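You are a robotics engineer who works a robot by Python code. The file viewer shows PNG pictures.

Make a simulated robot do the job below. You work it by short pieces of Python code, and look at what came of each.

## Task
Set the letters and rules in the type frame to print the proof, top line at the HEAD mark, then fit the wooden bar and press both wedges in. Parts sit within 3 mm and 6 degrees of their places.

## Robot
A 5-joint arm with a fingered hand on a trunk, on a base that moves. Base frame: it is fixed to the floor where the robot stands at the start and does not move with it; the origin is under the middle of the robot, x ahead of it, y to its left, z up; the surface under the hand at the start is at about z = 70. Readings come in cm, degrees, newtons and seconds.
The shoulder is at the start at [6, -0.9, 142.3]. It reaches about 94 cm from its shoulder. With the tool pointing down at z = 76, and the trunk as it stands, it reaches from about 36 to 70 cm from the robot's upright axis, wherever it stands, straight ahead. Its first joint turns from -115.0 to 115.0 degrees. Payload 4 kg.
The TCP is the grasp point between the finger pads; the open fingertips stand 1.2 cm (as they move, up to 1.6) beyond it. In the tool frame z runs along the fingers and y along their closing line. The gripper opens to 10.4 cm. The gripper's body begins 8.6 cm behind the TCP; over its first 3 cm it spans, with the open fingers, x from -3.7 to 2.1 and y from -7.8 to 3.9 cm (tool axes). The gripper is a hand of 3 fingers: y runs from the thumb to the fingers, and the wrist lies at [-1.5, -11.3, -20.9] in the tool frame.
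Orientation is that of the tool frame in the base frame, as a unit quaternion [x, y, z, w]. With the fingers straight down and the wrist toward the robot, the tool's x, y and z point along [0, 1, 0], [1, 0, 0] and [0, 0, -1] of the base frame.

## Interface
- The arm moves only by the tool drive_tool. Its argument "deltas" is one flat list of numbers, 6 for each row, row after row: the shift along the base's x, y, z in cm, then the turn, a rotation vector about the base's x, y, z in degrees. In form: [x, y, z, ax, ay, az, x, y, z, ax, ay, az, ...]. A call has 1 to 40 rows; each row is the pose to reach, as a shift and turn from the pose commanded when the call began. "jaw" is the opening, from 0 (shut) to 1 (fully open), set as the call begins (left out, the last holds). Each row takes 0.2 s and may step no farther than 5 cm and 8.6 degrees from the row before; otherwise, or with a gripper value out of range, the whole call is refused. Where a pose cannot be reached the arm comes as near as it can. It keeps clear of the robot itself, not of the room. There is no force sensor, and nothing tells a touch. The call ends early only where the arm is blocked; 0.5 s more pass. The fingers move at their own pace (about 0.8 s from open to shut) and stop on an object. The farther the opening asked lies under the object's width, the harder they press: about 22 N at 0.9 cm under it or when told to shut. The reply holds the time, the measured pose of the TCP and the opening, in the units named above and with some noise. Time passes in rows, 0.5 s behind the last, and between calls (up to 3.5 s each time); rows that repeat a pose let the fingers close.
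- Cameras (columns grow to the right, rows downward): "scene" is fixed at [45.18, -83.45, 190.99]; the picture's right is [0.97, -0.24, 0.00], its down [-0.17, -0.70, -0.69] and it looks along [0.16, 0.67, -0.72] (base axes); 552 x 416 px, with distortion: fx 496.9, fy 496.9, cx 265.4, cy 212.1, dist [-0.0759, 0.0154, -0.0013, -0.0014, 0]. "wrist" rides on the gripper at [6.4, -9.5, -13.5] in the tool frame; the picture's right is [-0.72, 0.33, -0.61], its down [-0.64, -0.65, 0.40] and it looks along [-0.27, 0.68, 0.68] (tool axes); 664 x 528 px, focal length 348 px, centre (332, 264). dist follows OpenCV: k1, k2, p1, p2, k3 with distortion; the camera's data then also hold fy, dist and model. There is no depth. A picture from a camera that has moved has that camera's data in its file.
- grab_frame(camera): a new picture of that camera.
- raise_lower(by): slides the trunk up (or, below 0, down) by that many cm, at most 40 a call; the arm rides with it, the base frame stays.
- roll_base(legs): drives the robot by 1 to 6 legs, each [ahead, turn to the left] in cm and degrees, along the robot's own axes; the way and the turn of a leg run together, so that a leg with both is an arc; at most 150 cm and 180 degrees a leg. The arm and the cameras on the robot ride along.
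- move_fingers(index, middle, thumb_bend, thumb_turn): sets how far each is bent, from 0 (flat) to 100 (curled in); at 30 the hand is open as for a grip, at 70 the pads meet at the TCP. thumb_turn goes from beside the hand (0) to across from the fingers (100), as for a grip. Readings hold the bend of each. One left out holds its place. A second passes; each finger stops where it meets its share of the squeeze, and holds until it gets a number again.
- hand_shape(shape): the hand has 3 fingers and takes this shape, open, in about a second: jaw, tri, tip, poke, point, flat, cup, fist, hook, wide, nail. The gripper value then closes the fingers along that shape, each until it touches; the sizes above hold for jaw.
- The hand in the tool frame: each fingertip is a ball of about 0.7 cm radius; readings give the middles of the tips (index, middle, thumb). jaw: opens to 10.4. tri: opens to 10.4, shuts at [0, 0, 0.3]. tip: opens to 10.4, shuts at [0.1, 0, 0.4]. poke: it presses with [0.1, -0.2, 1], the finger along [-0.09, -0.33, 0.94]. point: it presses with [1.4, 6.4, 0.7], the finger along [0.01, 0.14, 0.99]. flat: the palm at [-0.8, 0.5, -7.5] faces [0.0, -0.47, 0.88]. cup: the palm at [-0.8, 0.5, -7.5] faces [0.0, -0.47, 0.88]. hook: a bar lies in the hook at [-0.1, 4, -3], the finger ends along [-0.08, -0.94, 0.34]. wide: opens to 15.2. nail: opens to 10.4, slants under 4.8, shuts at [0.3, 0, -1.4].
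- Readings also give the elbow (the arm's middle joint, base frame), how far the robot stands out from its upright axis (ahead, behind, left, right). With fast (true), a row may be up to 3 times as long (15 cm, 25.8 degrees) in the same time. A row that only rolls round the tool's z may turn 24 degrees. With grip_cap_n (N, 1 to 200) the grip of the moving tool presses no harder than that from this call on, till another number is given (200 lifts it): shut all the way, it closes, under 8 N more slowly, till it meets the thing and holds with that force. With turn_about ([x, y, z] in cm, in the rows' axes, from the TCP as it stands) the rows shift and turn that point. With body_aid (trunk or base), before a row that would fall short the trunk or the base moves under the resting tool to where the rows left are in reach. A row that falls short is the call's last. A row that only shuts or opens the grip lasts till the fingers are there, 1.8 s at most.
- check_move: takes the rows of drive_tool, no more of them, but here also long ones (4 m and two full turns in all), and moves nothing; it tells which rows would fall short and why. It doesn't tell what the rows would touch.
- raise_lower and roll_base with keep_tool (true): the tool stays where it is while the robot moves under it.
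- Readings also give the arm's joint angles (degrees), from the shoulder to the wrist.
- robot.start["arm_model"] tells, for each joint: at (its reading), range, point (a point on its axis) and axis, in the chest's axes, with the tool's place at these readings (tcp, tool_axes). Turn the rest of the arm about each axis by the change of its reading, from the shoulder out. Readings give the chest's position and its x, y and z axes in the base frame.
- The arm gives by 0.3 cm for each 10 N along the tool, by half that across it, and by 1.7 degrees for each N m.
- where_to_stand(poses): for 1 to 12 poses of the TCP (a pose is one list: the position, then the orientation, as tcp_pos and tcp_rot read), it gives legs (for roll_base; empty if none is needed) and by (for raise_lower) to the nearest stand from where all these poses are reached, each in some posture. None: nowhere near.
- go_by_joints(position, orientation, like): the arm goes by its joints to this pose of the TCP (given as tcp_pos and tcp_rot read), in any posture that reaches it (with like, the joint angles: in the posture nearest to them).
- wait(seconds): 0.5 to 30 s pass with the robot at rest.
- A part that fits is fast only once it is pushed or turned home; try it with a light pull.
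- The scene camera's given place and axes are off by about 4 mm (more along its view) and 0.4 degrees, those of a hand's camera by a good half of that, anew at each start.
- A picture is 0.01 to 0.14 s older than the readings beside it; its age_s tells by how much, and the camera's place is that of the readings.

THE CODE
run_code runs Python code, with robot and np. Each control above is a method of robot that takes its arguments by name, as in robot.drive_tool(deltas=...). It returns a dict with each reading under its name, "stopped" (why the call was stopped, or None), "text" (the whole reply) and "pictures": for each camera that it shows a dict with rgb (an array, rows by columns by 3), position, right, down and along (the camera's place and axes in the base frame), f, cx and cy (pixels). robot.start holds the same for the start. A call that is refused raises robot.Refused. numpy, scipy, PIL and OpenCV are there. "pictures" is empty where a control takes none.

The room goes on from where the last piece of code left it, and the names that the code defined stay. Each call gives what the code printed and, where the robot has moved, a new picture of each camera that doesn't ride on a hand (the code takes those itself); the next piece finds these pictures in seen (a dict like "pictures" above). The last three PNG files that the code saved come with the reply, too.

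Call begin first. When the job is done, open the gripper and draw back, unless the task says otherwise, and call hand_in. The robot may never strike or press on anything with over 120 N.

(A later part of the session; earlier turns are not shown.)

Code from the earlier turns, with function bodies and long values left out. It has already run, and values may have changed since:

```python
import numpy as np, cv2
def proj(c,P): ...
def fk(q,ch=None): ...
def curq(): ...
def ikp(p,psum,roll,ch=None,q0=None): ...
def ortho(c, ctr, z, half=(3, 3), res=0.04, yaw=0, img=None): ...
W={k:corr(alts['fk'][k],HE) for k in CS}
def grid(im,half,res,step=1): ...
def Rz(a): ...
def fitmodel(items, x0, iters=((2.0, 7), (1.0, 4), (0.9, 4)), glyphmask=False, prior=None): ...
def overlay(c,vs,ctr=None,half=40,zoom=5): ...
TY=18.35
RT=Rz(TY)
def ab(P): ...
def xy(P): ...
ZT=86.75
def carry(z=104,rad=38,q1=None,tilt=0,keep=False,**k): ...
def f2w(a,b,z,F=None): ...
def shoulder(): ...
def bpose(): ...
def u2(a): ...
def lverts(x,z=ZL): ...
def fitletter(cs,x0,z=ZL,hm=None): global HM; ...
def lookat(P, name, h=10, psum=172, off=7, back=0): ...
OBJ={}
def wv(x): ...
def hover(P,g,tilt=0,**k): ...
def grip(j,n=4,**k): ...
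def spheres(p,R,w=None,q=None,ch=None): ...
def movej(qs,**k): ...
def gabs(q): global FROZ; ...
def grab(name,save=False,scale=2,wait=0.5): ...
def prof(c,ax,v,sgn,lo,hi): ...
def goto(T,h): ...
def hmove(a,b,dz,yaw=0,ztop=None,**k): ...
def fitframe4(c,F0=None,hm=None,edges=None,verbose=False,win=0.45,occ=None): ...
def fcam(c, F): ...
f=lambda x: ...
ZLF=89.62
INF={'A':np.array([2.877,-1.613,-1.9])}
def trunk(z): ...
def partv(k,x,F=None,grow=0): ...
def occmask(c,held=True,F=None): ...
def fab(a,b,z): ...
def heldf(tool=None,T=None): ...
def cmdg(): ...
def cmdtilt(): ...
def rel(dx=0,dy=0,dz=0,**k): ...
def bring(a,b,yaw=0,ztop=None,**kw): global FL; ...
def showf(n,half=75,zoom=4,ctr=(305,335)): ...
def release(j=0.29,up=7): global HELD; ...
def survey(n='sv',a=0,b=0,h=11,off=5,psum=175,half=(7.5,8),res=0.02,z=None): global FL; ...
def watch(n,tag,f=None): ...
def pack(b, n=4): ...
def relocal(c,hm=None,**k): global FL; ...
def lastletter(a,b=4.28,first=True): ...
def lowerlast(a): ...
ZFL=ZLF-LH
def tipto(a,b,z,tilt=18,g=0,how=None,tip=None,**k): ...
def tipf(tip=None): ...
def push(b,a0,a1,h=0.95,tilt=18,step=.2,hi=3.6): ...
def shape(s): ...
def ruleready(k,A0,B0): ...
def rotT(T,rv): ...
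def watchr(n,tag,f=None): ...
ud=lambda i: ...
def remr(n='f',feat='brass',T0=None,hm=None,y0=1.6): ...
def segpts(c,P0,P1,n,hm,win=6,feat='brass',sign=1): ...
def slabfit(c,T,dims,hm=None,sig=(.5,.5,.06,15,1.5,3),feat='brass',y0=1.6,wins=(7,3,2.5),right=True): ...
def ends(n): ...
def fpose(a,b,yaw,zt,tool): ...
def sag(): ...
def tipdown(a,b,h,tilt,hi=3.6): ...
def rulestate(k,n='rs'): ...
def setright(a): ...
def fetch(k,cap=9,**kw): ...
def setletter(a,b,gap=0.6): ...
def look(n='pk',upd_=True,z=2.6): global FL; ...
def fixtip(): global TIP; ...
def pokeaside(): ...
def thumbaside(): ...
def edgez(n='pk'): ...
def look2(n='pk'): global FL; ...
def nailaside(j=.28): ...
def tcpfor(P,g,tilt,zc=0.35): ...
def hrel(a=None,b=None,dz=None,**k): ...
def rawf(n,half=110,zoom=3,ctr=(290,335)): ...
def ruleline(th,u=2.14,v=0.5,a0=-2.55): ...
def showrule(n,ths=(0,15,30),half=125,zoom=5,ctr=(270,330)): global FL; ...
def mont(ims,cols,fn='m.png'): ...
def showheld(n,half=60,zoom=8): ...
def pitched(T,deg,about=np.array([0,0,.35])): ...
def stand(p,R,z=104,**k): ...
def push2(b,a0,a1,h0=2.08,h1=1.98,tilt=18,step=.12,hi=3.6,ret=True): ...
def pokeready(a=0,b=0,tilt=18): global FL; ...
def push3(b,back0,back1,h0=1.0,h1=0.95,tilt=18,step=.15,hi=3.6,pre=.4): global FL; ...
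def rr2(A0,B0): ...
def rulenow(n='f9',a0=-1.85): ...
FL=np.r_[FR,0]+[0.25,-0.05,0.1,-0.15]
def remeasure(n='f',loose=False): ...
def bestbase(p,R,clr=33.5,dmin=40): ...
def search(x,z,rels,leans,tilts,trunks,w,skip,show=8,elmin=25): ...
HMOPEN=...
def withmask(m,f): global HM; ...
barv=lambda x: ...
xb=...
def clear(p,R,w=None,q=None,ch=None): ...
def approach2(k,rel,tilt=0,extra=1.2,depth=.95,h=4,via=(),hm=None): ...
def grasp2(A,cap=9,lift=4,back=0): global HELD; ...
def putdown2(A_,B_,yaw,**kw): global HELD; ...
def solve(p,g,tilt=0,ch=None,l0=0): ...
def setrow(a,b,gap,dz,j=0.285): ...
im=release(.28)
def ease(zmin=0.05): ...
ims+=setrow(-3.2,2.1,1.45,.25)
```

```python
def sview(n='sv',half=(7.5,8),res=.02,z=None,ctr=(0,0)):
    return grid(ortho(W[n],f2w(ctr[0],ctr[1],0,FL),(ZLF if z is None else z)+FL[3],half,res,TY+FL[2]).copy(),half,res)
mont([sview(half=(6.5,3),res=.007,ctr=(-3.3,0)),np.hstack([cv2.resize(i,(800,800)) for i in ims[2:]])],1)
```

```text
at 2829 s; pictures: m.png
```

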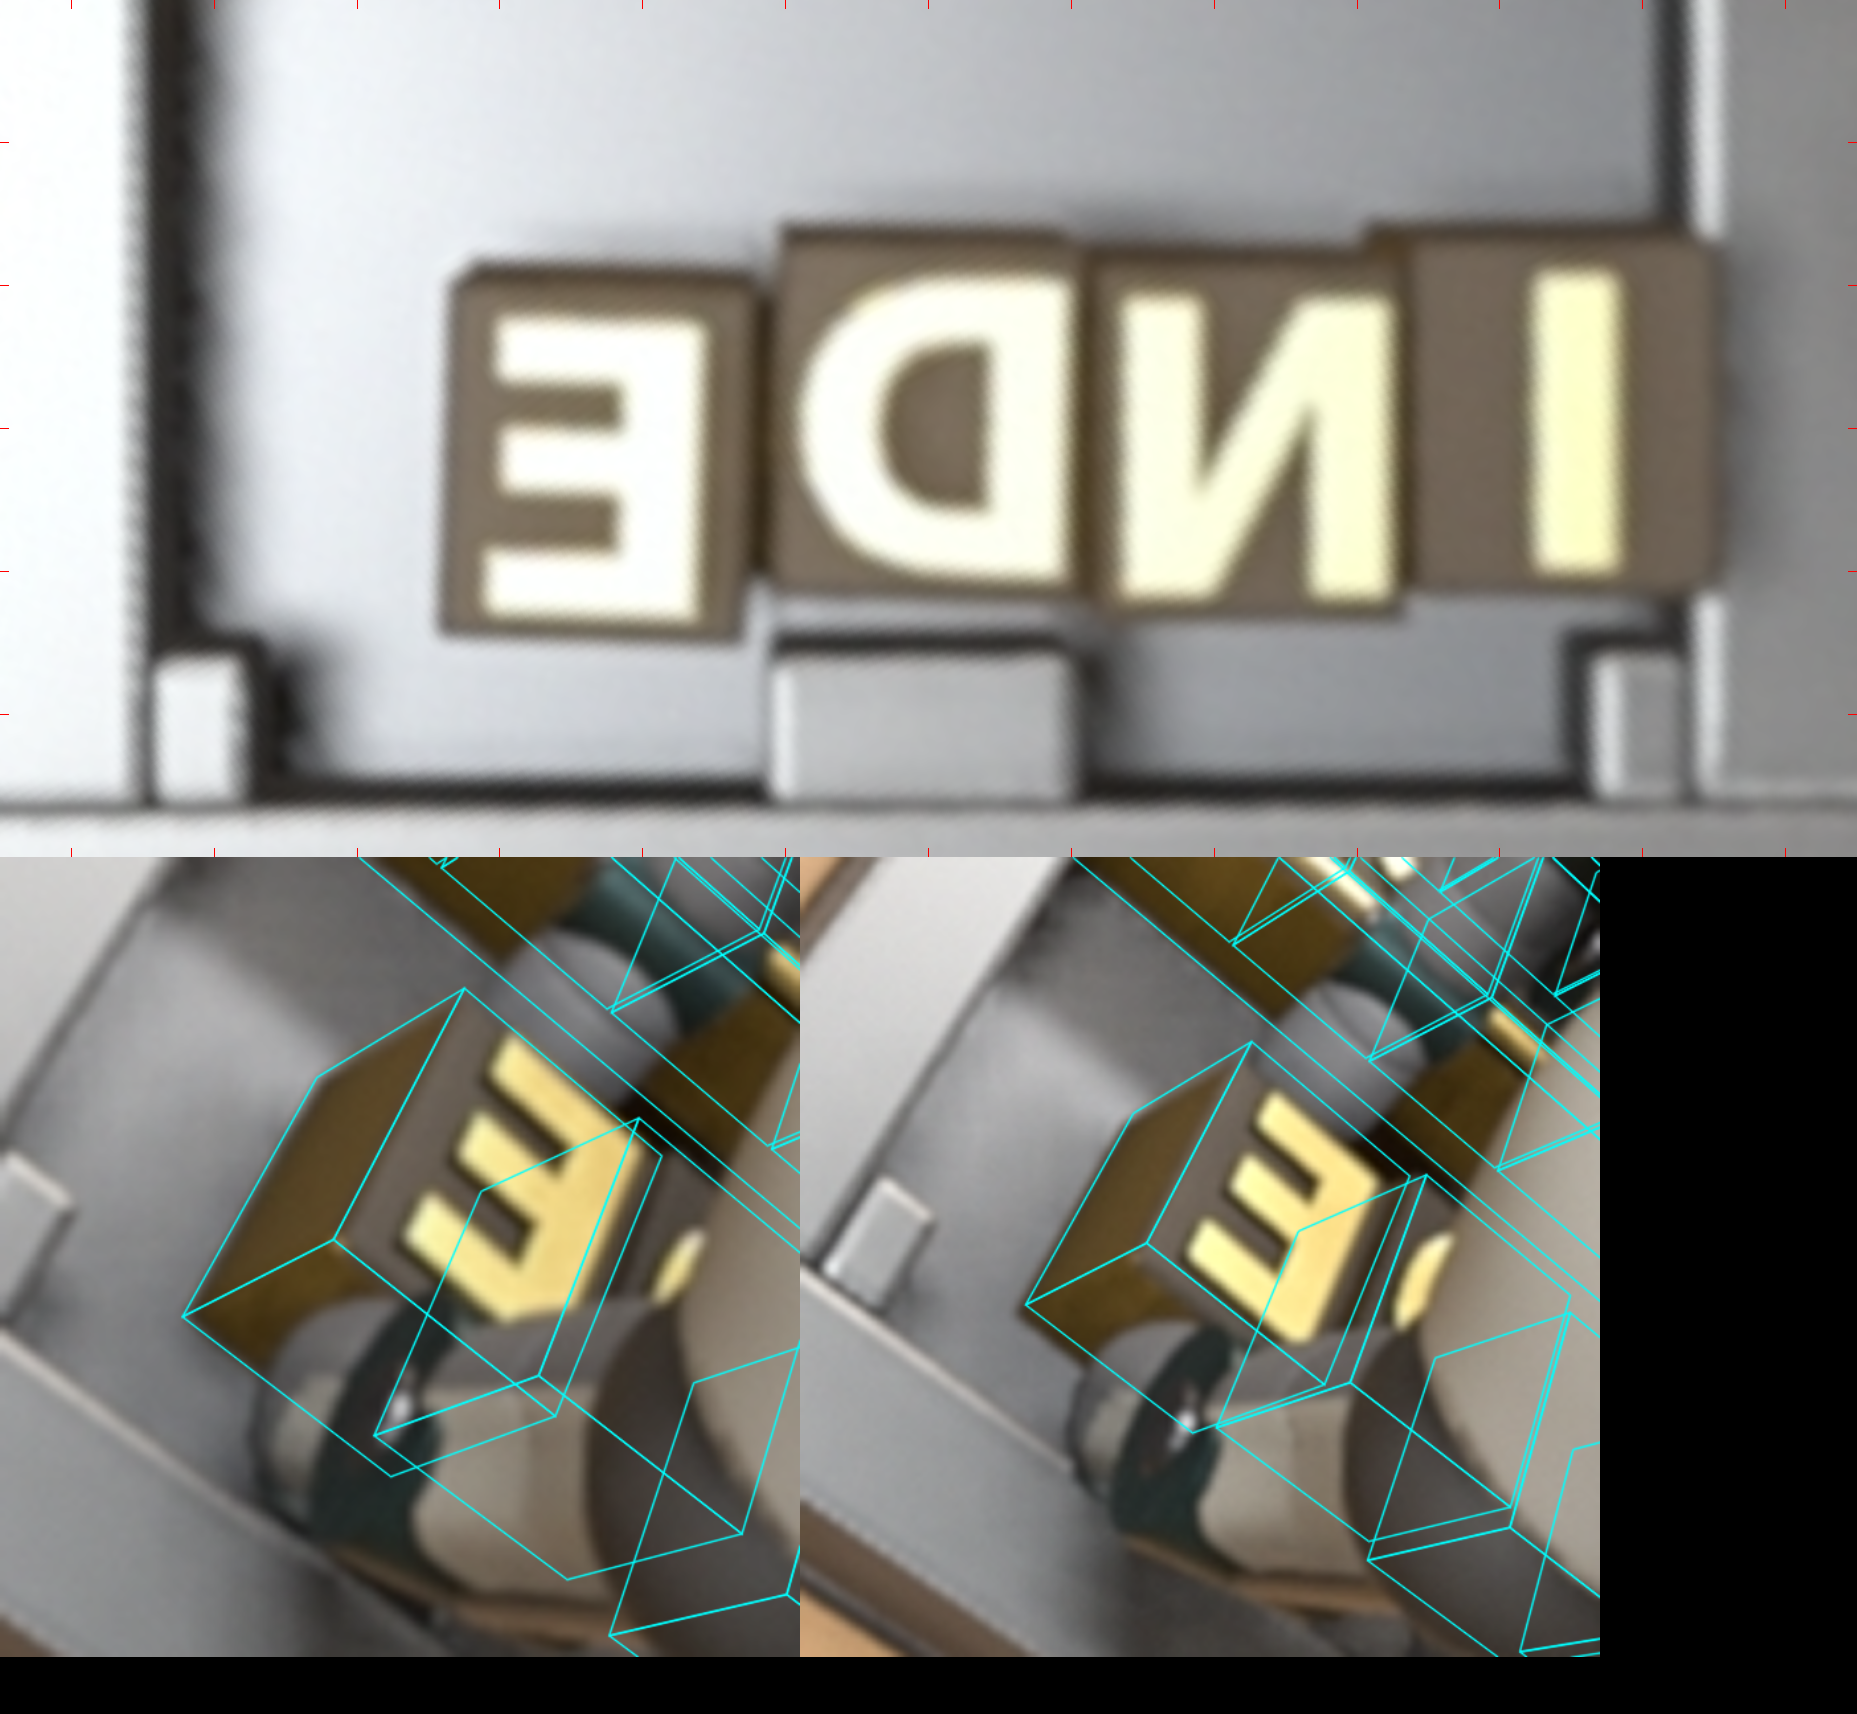

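```python
INF['E1']=np.array([-3.5,2.3,-1.5]);INF['D']=np.array([-3.2,0,-1.])
ims=fetch('X',depth=.62,extra=1.2)
VERB=True
bring(-3.25,4.9);remeasure('f0');hmove(-3.25,5.0,2.8);remeasure('f1')
hmove(-3.25,5.0,1.55,step=.3);remeasure('f2');print(sag())
hmove(-3.25,4.35,1.5,step=.12);remeasure('f3');pack(4.28,4);remeasure('f4');print(sag())
mont([showf('f4',75,6),rawf('f4',75,6,(305,335))],2)
```

```text
clear {'card': 39.43, 'lip': 45.75} {}
seen X [ 45.938  22.035 -24.849] moved [-0.353 -0.042  0.246] fit 6.1
lean -0.2 width 2.23 2.23 open [ 0.042 -0.069  0.085] shut [ 0.109 -0.003  0.22 ] lifted [-0.002  0.002  0.097] fits [0.005 0.004 0.004]
stand [-0.07 41.71]
lean -0.1 picked with -0.2
f0 in hand [0.107 0.052 0.47 ] frame [ 0.123 -0.053  0.376  0.05 ] (16, 24, 0.008) -> part [-3.233  5.027 93.57   0.124  0.078]
f1 in hand [0.    0.003 0.203] frame [ 0.083 -0.006  0.329 -0.016] (17, 24, 0.005) -> part [-3.214  4.953 92.487  0.25   0.147]
f2 in hand [-0.118 -0.035 -1.075] frame [ 0.136 -0.115  0.03  -0.138] (15, 24, 0.007) -> part [-3.446  5.057 91.291 -0.776  0.357]
[-0.052 -0.019  0.138]
f3 in hand [ 0.    -0.011 -0.52 ] frame [ 0.008 -0.045  0.385  0.041] (16, 22, 0.012) -> part [-3.096  4.288 90.941 -0.876  0.716]
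fp in hand [0.024 0.012 1.389] frame [ 0.002 -0.151  0.439  0.086] (16, 22, 0.008) -> part [-3.062  4.309 90.896  0.46   0.791]
f4 in hand [ 0.002 -0.003  0.061] frame [ 0.    -0.069  0.398  0.087] (16, 22, 0.011) -> part [-3.061  4.302 90.895  0.561  0.731]
[ 0.055 -0.026 -0.035]
at 2877 s; pictures: scene, m.png
```

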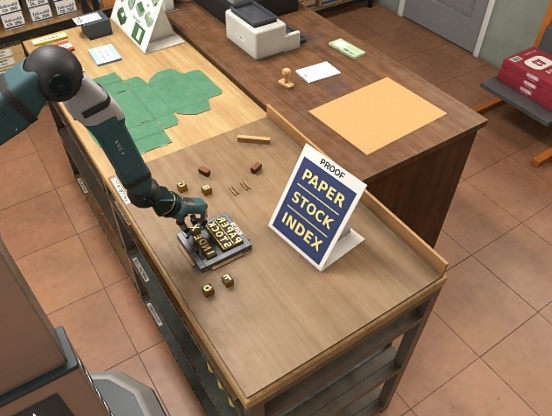

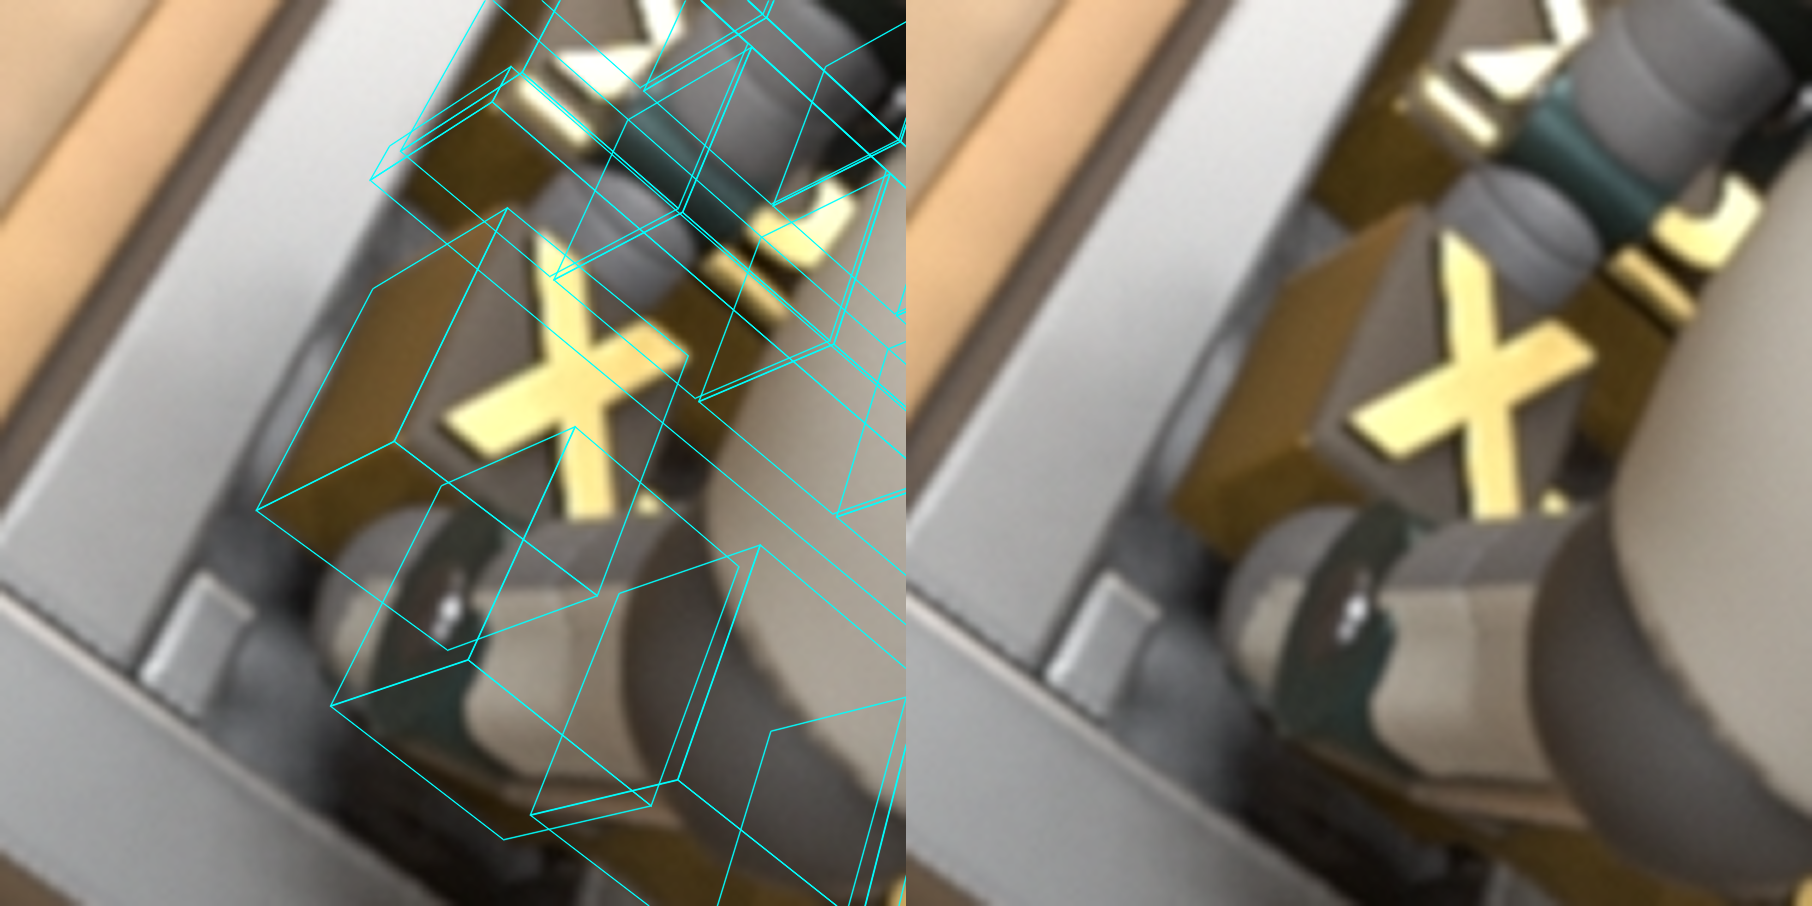

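```python
rel(dy=0.07,dx=-0.17,step=.1);rel(dz=-0.45,step=.15);remeasure('f5');print(sag());x=heldf();assert x[2]<90.7
hrel(-3.25,None,0.4,step=.15);remeasure('f6');print(sag());VERB=False
ease(.15);im=release(.28)
mont([im,survey()],2)
```

```text
f5 in hand [-0.013  0.004  0.713] frame [ 0.037 -0.081  0.44   0.08 ] (17, 23, 0.011) -> part [-3.277  4.391 90.452  1.232  0.681]
[ 0.011  0.007 -0.021]
f6 in hand [-0.002  0.003  0.185] frame [ 0.054 -0.073  0.486  0.007] (16, 23, 0.004) -> part [-3.265  4.388 90.093  1.371  0.68 ]
[0.099 0.005 0.084]
  z 0.37 [-0.071  0.008  0.021]
  z 0.23 [0.07  0.098 0.068]
  z 0.17 [-0.066  0.002  0.032]
frame [ 0.097 -0.057 -0.117  0.055] (43, 29, 0.018)
at 2892 s; pictures: scene, m.png
```

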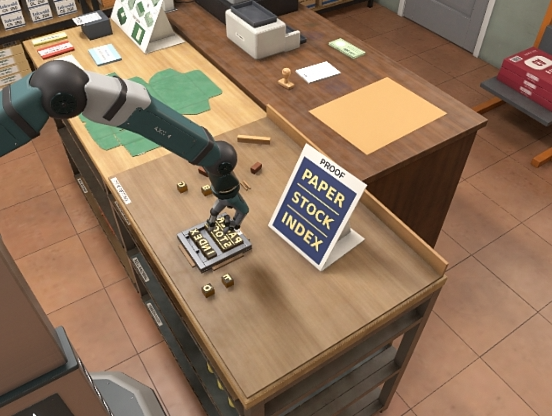

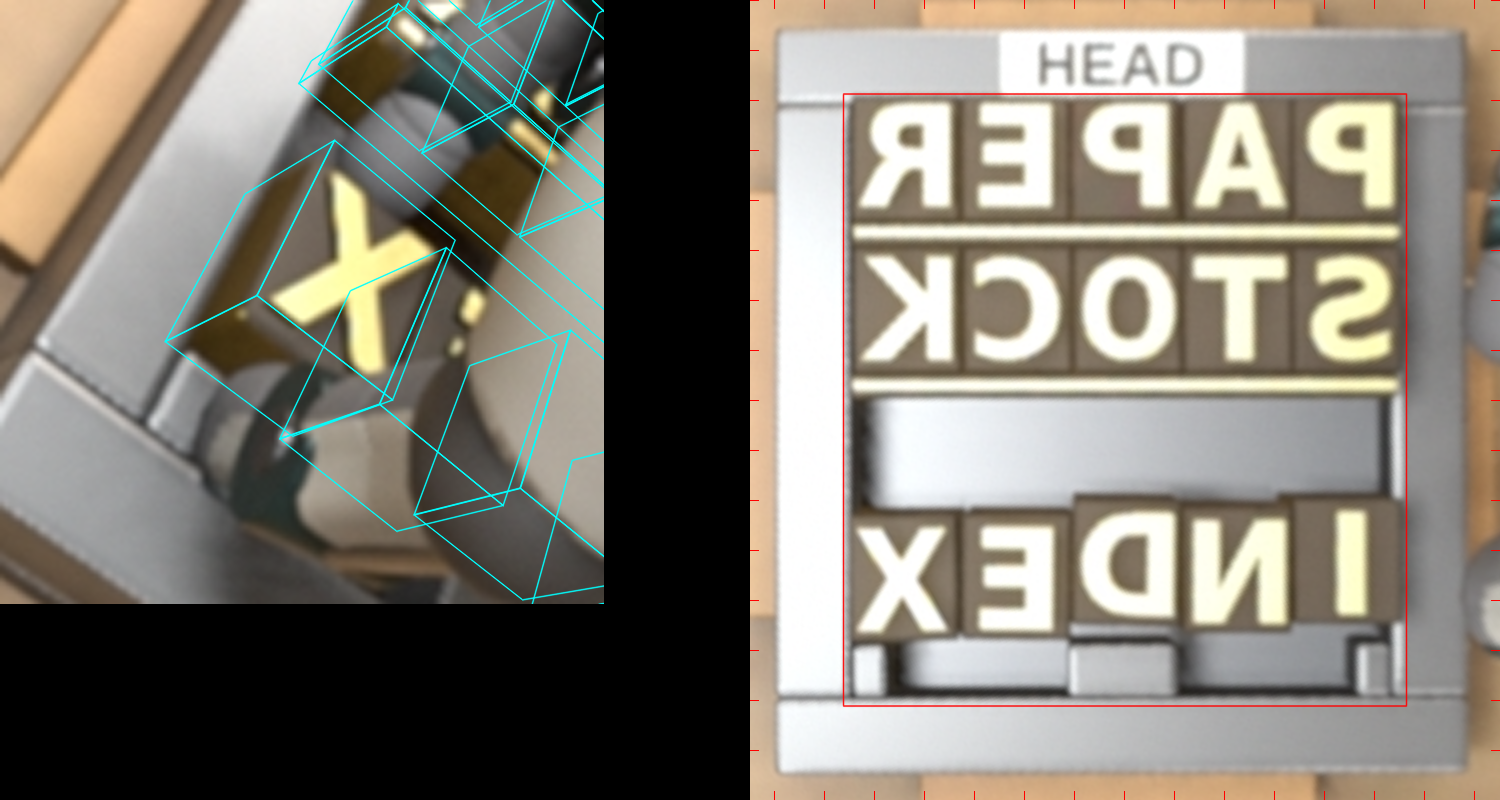

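```python
pokeready(-3,0)
COL3=dict(I=-4.5,N=-2.3,D=-0.1,E1=2.12,X=4.33)
tipto(-5.8,4,ZFL+6,18)
for k,bk in (('X',-4.8),('E1',-4.75),('D',-4.45),('N',-4.6),('I',-4.45)):push3(COL3[k]-.08,bk,-3.5,2.06,1.95,pre=.35)
for k in ('I','N','D','E1','X'):push3(COL3[k]-.1,-3.5,-2.42,1.9,1.2,pre=.3)
tipto(-3.5,3,ZFL+9,18,step=1.5)
for k in COL3:INF[k]=np.array([-1.18,COL3[k],0])
mont([survey()],1)
```

```text
poke [[0.22, -0.15, 0.29], [-0.98, -0.44, -4.62], [0.61, -0.32, -4.1]] [71.0, 93.0, 100.0, 100.0]
(array([ 0.075, -0.112,  0.258, -0.04 ]), (12, 23, 0.007))
push 4.25 sag [-0.088 -0.056  0.028] tip [0.27, -0.16, 0.22] [ 0.22 -0.15  0.29]
push 2.04 sag [-0.027  0.074 -0.003] tip [0.16, 0.1, 0.3] [0.21 0.04 0.32]
push -0.18 sag [-0.003  0.022 -0.049] tip [0.2, 0.1, 0.32] [0.21 0.01 0.28]
push -2.38 sag [0.063 0.049 0.034] tip [0.23, 0.07, 0.32] [0.2  0.1  0.32]
push -4.58 sag [0.018 0.013 0.05 ] tip [0.23, 0.07, 0.32] [0.23 0.07 0.32]
push -4.6 sag [-0.01  -0.022 -0.022] tip [0.16, 0.0, 0.29] [0.27 0.   0.33]
push -2.4 sag [0.038 0.016 0.051] tip [0.18, 0.0, 0.37] [0.2  0.07 0.31]
push -0.2 sag [-0.095  0.066  0.006] tip [0.35, -0.24, 0.27] [ 0.25 -0.22  0.27]
push 2.02 sag [ 0.064 -0.005  0.029] tip [0.2, -0.02, 0.37] [0.2  0.11 0.31]
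push 4.23 sag [-0.041  0.068 -0.024] tip [0.22, 0.02, 0.33] [0.19 0.03 0.36]
frame [ 0.131 -0.058 -0.007  0.087] (42, 33, 0.023)
at 2995 s; pictures: scene, m.png
```

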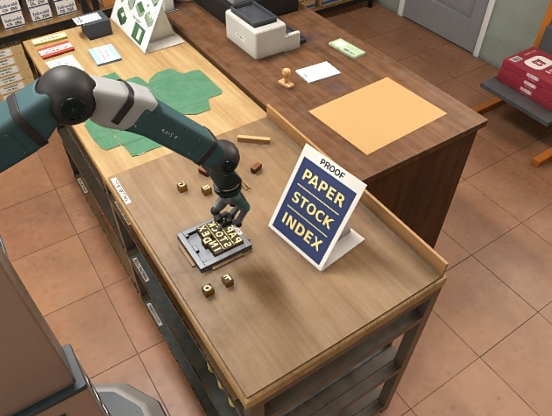

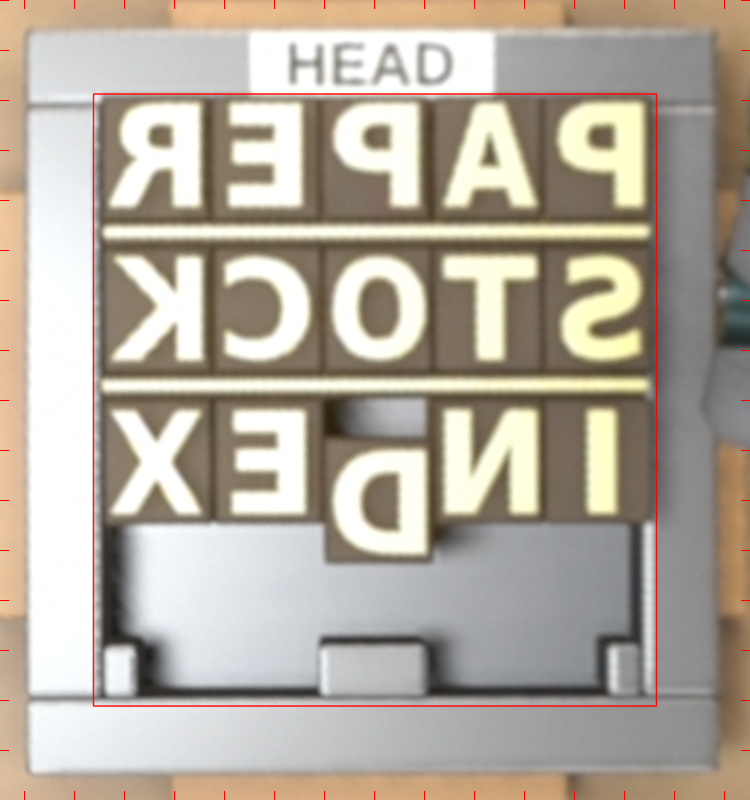

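```python
tipto(-4.3,0,ZFL+8,18,how=hover)
im=push3(-0.12,-3.23,-2.45,1.5,1.0,pre=.25)
tipto(-3.5,0,ZFL+9,18,step=1.5)
mont([survey(),im],2)
```

```text
push -0.12 sag [-0.03  -0.085  0.047] tip [0.17, -0.02, 0.28] [0.18 0.01 0.28]
frame [ 0.036 -0.051 -0.182  0.066] (42, 33, 0.02)
at 3010 s; pictures: scene, m.png
```

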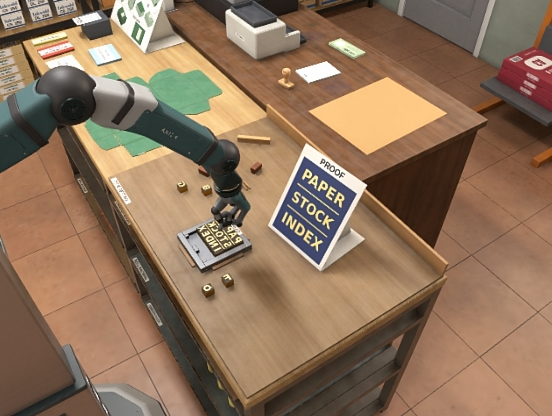

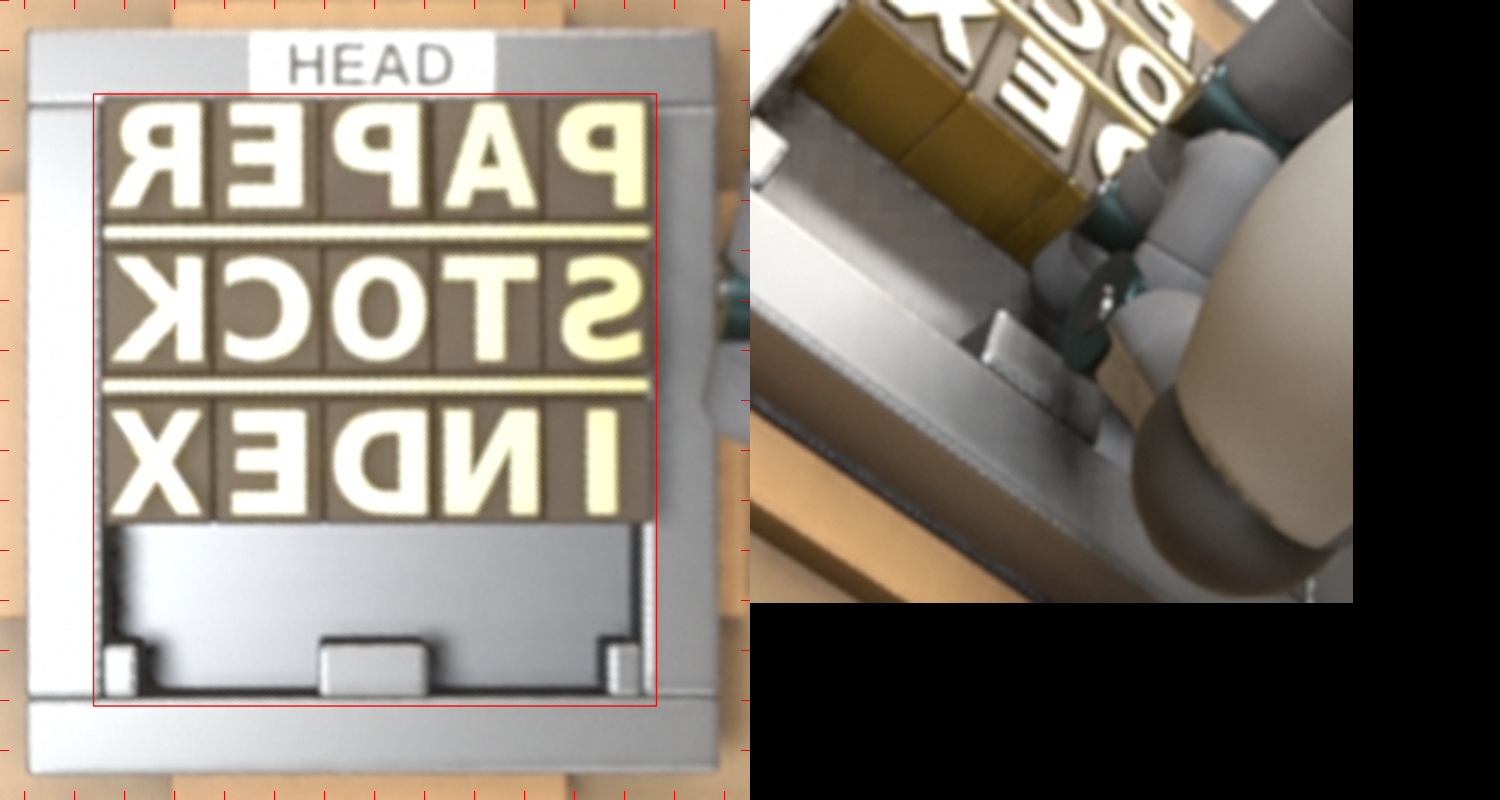

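```python
carry(104,47);shape('jaw');shape('tip');carry(104,47,q1=0)
goto([2.4,22],0);trunk(120);print(bpose())
grip(1,n=3)
views=[]
for i,(P,h,off,back,ps) in enumerate([([63.5,14.6],6,6,-2,165),([63.5,14.6],5,13,2,150),([63.5,14.6],5,6,8,135),([63.5,14.6],7,6,-9,178),([63.5,14.6],5,1,7,140)]):
    try:
        lookat(P,'w%d'%i,h=h,off=off,back=back,psum=ps);views.append('w%d'%i);print(i,ab(W['w%d'%i]['position']))
    except AssertionError as ex:print(i,'skip',ex)
w1=OBJ['W1']
mont([overlay(W[n],[],proj(W[n],xy([w1[0],w1[1],ZT+1]))[0],55,6) for n in views],3)
```

```text
jaw [[0.57, 5.57, 0.4], [-1.21, 5.86, 0.34], [0.04, -5.99, 0.21]] [32.0, 30.0, 30.0, 97.0]
tip [[0.02, 5.48, 0.42], [-0.9, -0.37, -4.73], [0.04, -5.99, 0.21]] [32.0, 93.0, 30.0, 97.0]
trunk 119.95 [-4.4, 21.38, 120.21] None
[ 2.498 21.735  0.143]
0 [ 62.716  15.158 108.815]
1 [ 55.061  10.487 106.321]
2 [ 45.746  18.618 103.833]
3 [ 73.16   13.324 110.227]
4 [ 47.568  22.252 104.764]
at 3055 s; pictures: scene, m.png
```

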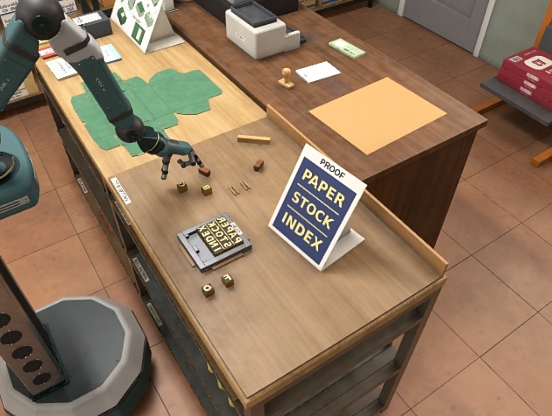

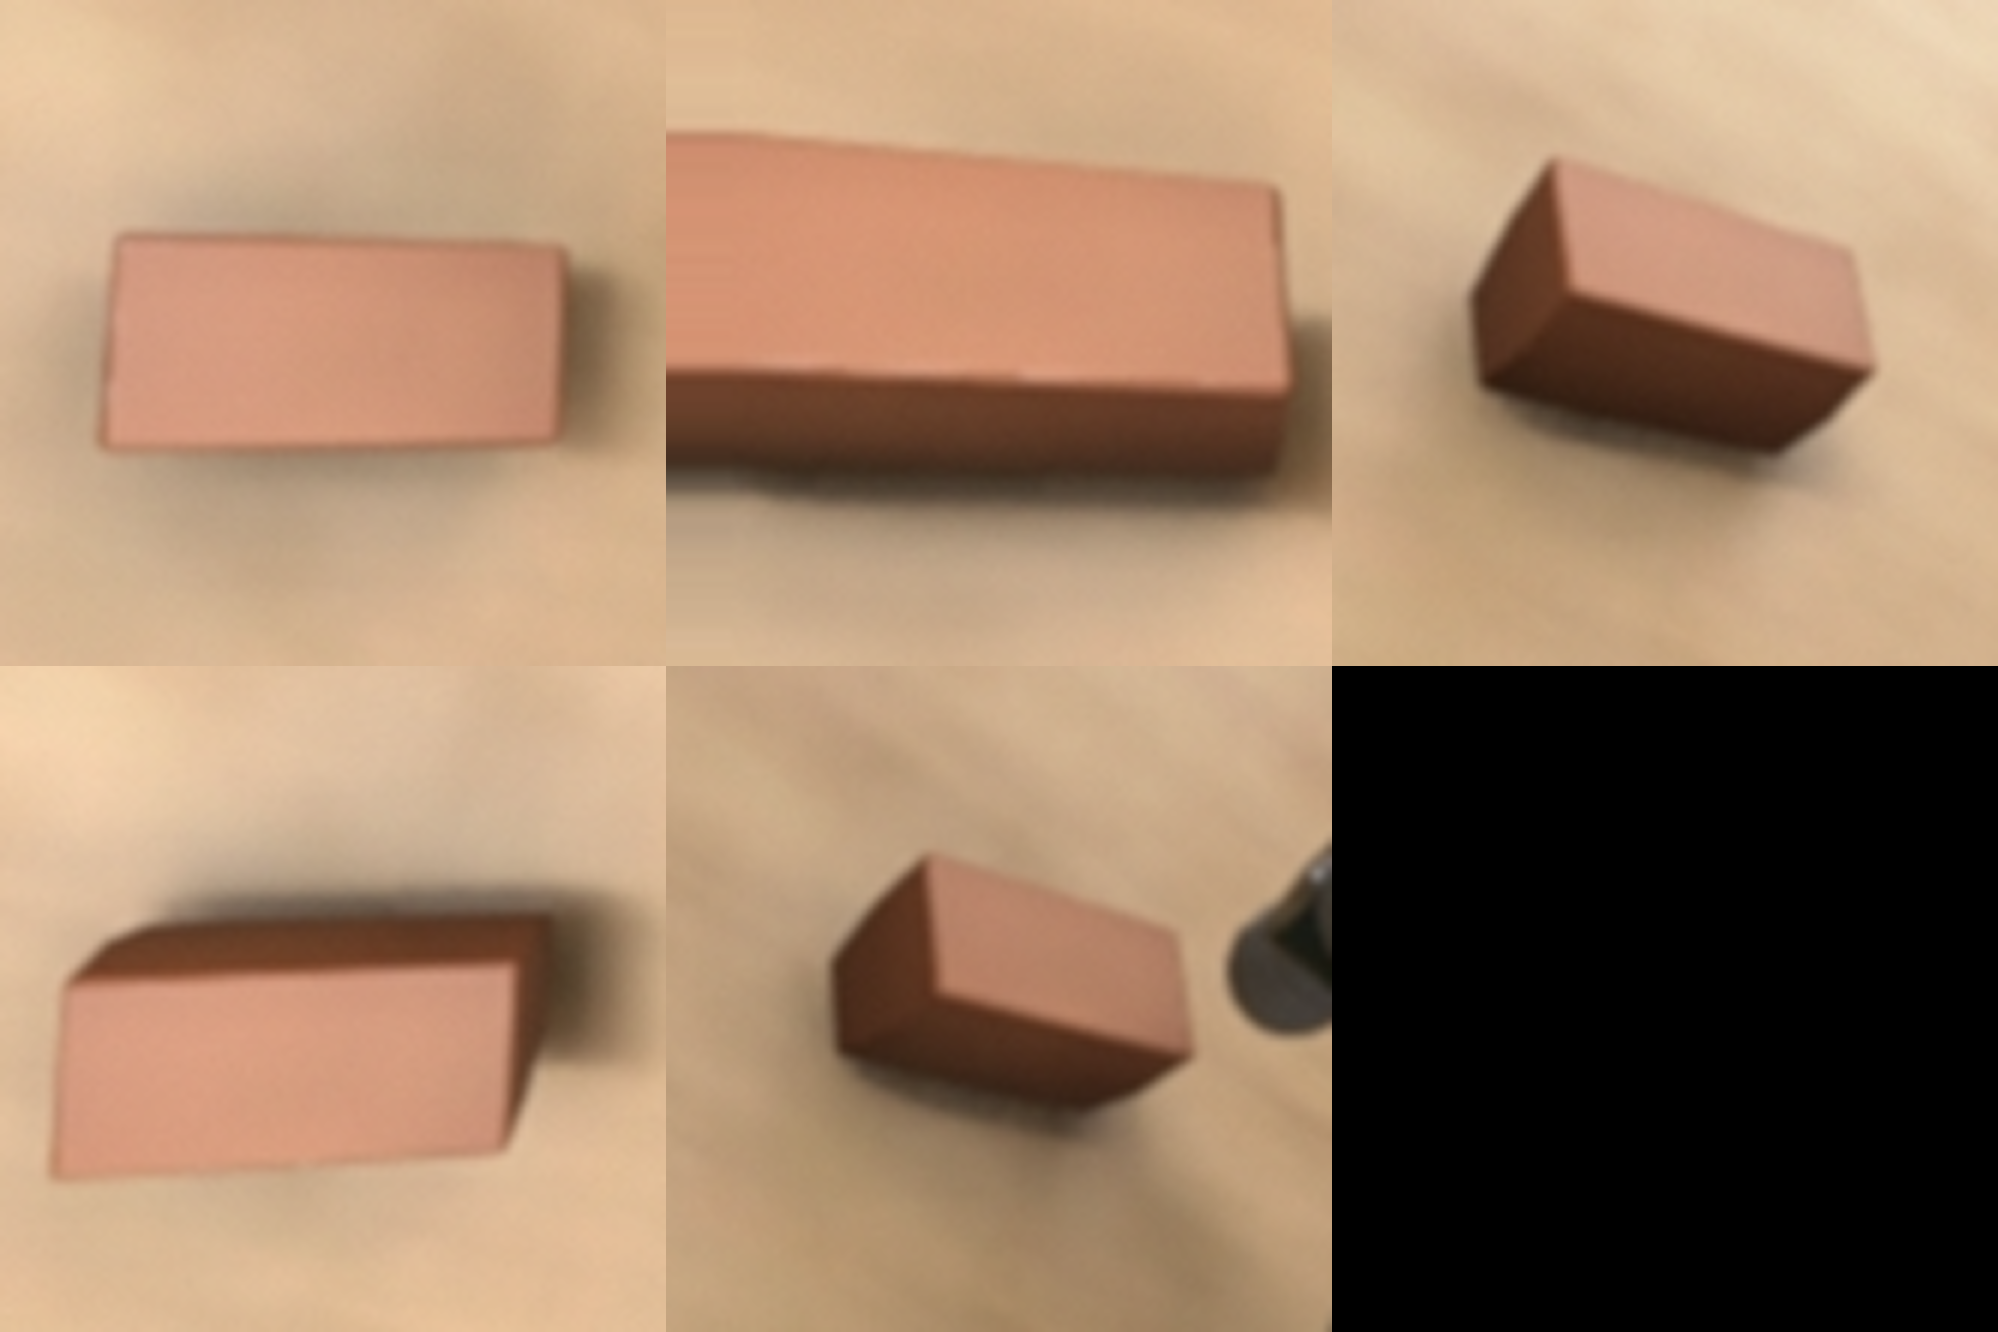

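```python
rel(dz=8,step=2)
lookat([77.9,7.3],'v0',h=10,off=6,back=0,psum=160)
lookat([57,9.5],'v1',h=11,off=6,back=0,psum=160)
w2=OBJ['W2'];print(w2)
for k in 'GB':print(k,OBJ[k],fitletter([W['v1']],OBJ[k],hm=HMOPEN))
mont([overlay(W['v0'],[wv(w2)],None,60,6),overlay(W['v1'],[lverts(OBJ['G']),lverts(OBJ['B'])],proj(W['v1'],xy([57,9.5,88]))[0],120,3)],2)
```

```text
[77.876  7.295 88.866  2.049  3.327  1.767  1.19 ]
G [54.3 12.   2. ] (array([54.441, 11.971,  2.394]), np.float64(7.321625256501988))
B [ 60.    6.8 180. ] (array([ 60.041,   6.708, 179.275]), np.float64(4.689301868505901))
at 3063 s; pictures: scene, m.png
```

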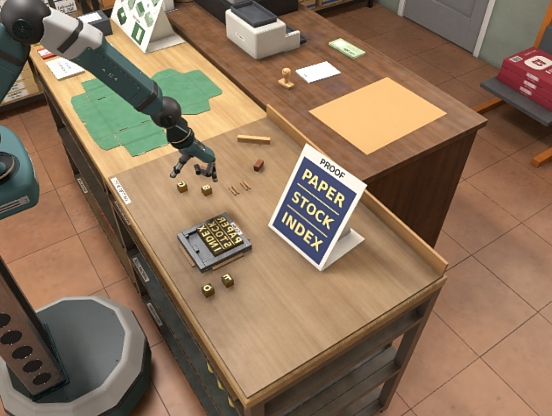

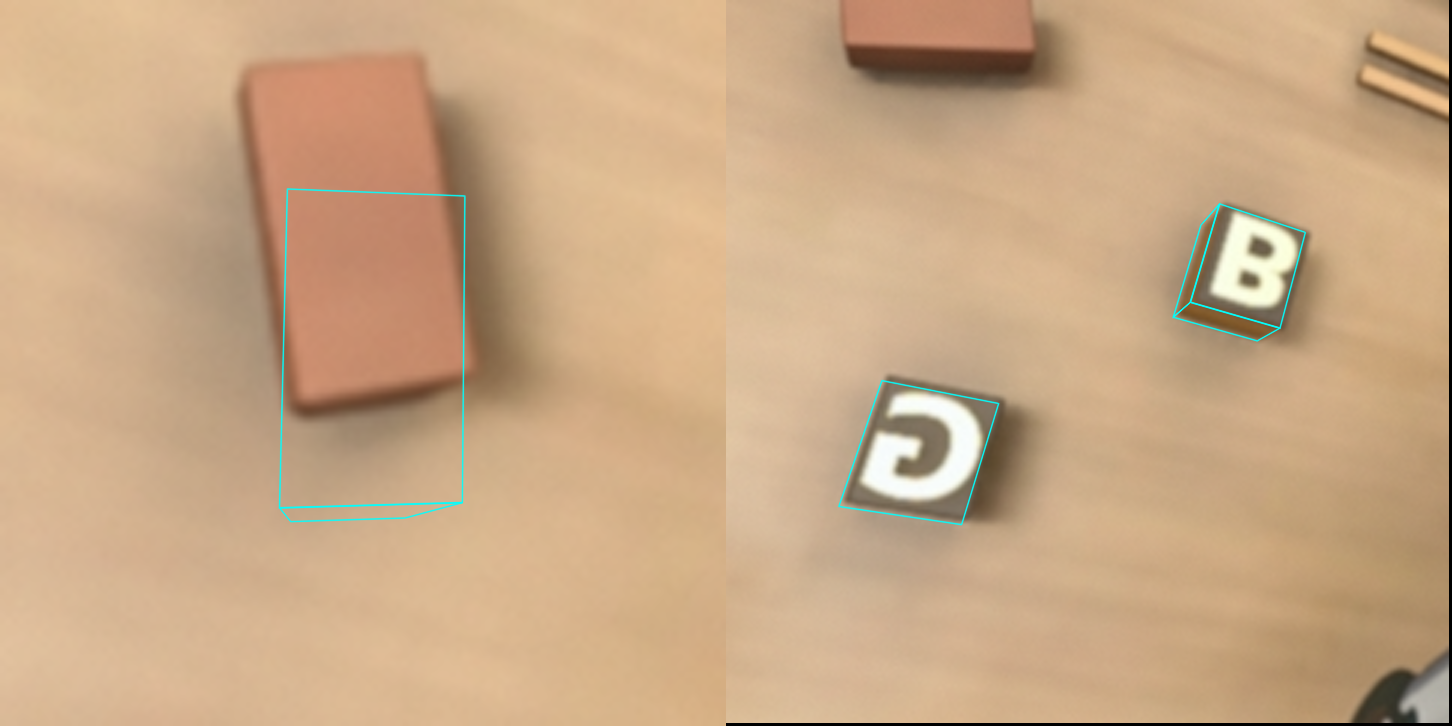

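```python
xw,e=withmask(HMOPEN,lambda:fitmodel([(W[n],wv) for n in('w0','w2','w3','w4','v1')],OBJ['W1'],iters=((2,7),(1.2,5),(.9,4))));print(xw,e)
def planeview(c,O,U,V,half,res):
    us=np.arange(-half[0],half[0],res)+res/2;vs=-(np.arange(-half[1],half[1],res)+res/2)
    P=O+us[None,:,None]*U+vs[:,None,None]*V;px=proj(c,P.reshape(-1,3)).reshape(len(vs),len(us),2).astype(np.float32)
    return cv2.remap(c['rgb'],px[...,0],px[...,1],cv2.INTER_CUBIC)
def gam(im,g=.55):return (255*(im/255.)**g).astype(np.uint8)
M=Rz(xw[3]*10+TY);ims=[]
for n,s in(('w2',-1),('w4',-1),('w3',1)):
    O=xy([xw[0],xw[1],ZT+1])+M[:,0]*s*xw[4]/2
    ims.append(grid(gam(planeview(W[n],O,M[:,1],M[:,2],(2,2),.0065)).copy(),(2,2),.0065))
print('picture right =',M[:,1]@RT)
mont(ims+[overlay(W[n],[wv(xw)],None,43,7) for n in('w2','w4','w3')],3)
```

```text
[63.353 14.586 89.047 -6.832  3.536  1.686  1.052] 6.803675895284568
picture right = [0.929 0.369 0.   ]
at 3063 s; pictures: m.png
```

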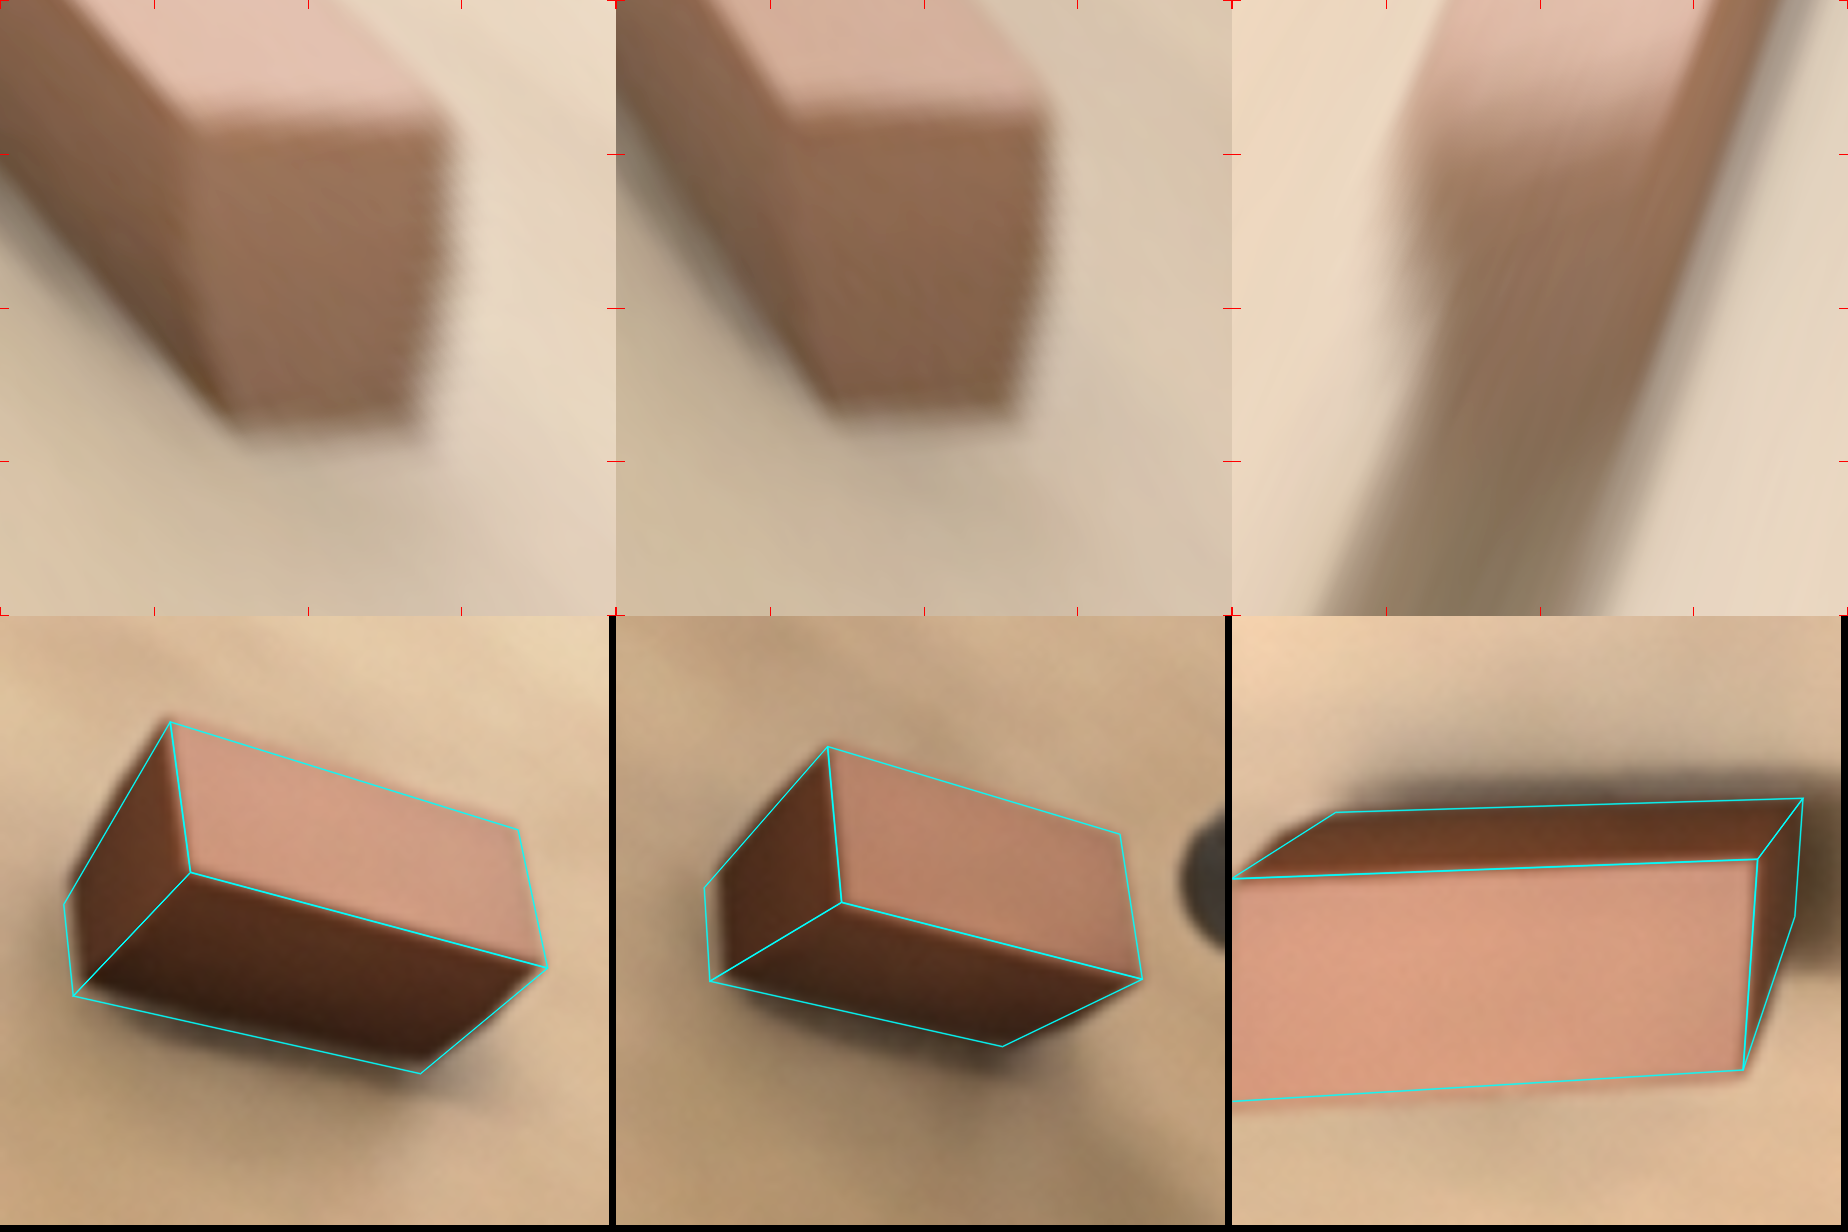

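```python
OBJ['W1']=xw
_movej=movej
def lowest(q,w=None):
    P,r=spheres(*fk(q),w=w);return float((P[:,2]-r).min()-ZT)
def look3(P,name,h=8,psum=143,off=6,back=0,roll_=0):
    S=shoulder();az=np.degrees(np.arctan2(*(np.array(P[:2])-S)[::-1]))
    t=np.array(P[:2])-off*u2(az+90)-back*u2(az);q,e=ikp(xy([t[0],t[1],ZT+h]),psum,roll_);assert e<.05 and abs(q[0])<104,(q,e)
    q0=curq();lo=min(lowest(q0+(q-q0)*s) for s in np.linspace(0,1,15));assert lo>3.6,('too low',lo)
    movej([q]);c=grab(name);print(name,ab(c['position']),round(lo,1));return c
grip(.5,n=3)
for i,(P,h,ps,off,back) in enumerate([([85,20],10,150,6,1),([82,23],7,143,5,3),([82,23],7,135,1,6),([82,23],7,140,-2,7),([87,18],7,140,10,4),([82,23],8,165,5,-2)]):
    try:look3(P,'b%d'%i,h,ps,off,back)
    except AssertionError as ex:print(i,'skip',ex)
mont([overlay(W[n],[barv(xb)],proj(W[n],xy([84.7,20,ZT+1]))[0],108,3) for n in ['b%d'%i for i in range(6)] if n in W],3)
```

```text
b0 [ 76.959  20.941 111.321] 8.6
b1 [ 70.149  24.654 107.275] 5.9
b2 [ 64.931  28.128 105.833] 5.5
b3 [ 64.713  30.656 106.763] 5.3
b4 [ 73.826  16.129 106.764] 5.6
5 skip (array([ 4.192, 85.019, 12.336, 67.645,  0.   ]), np.float64(3.2149868272159234))
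at 3077 s; pictures: scene, m.png
```

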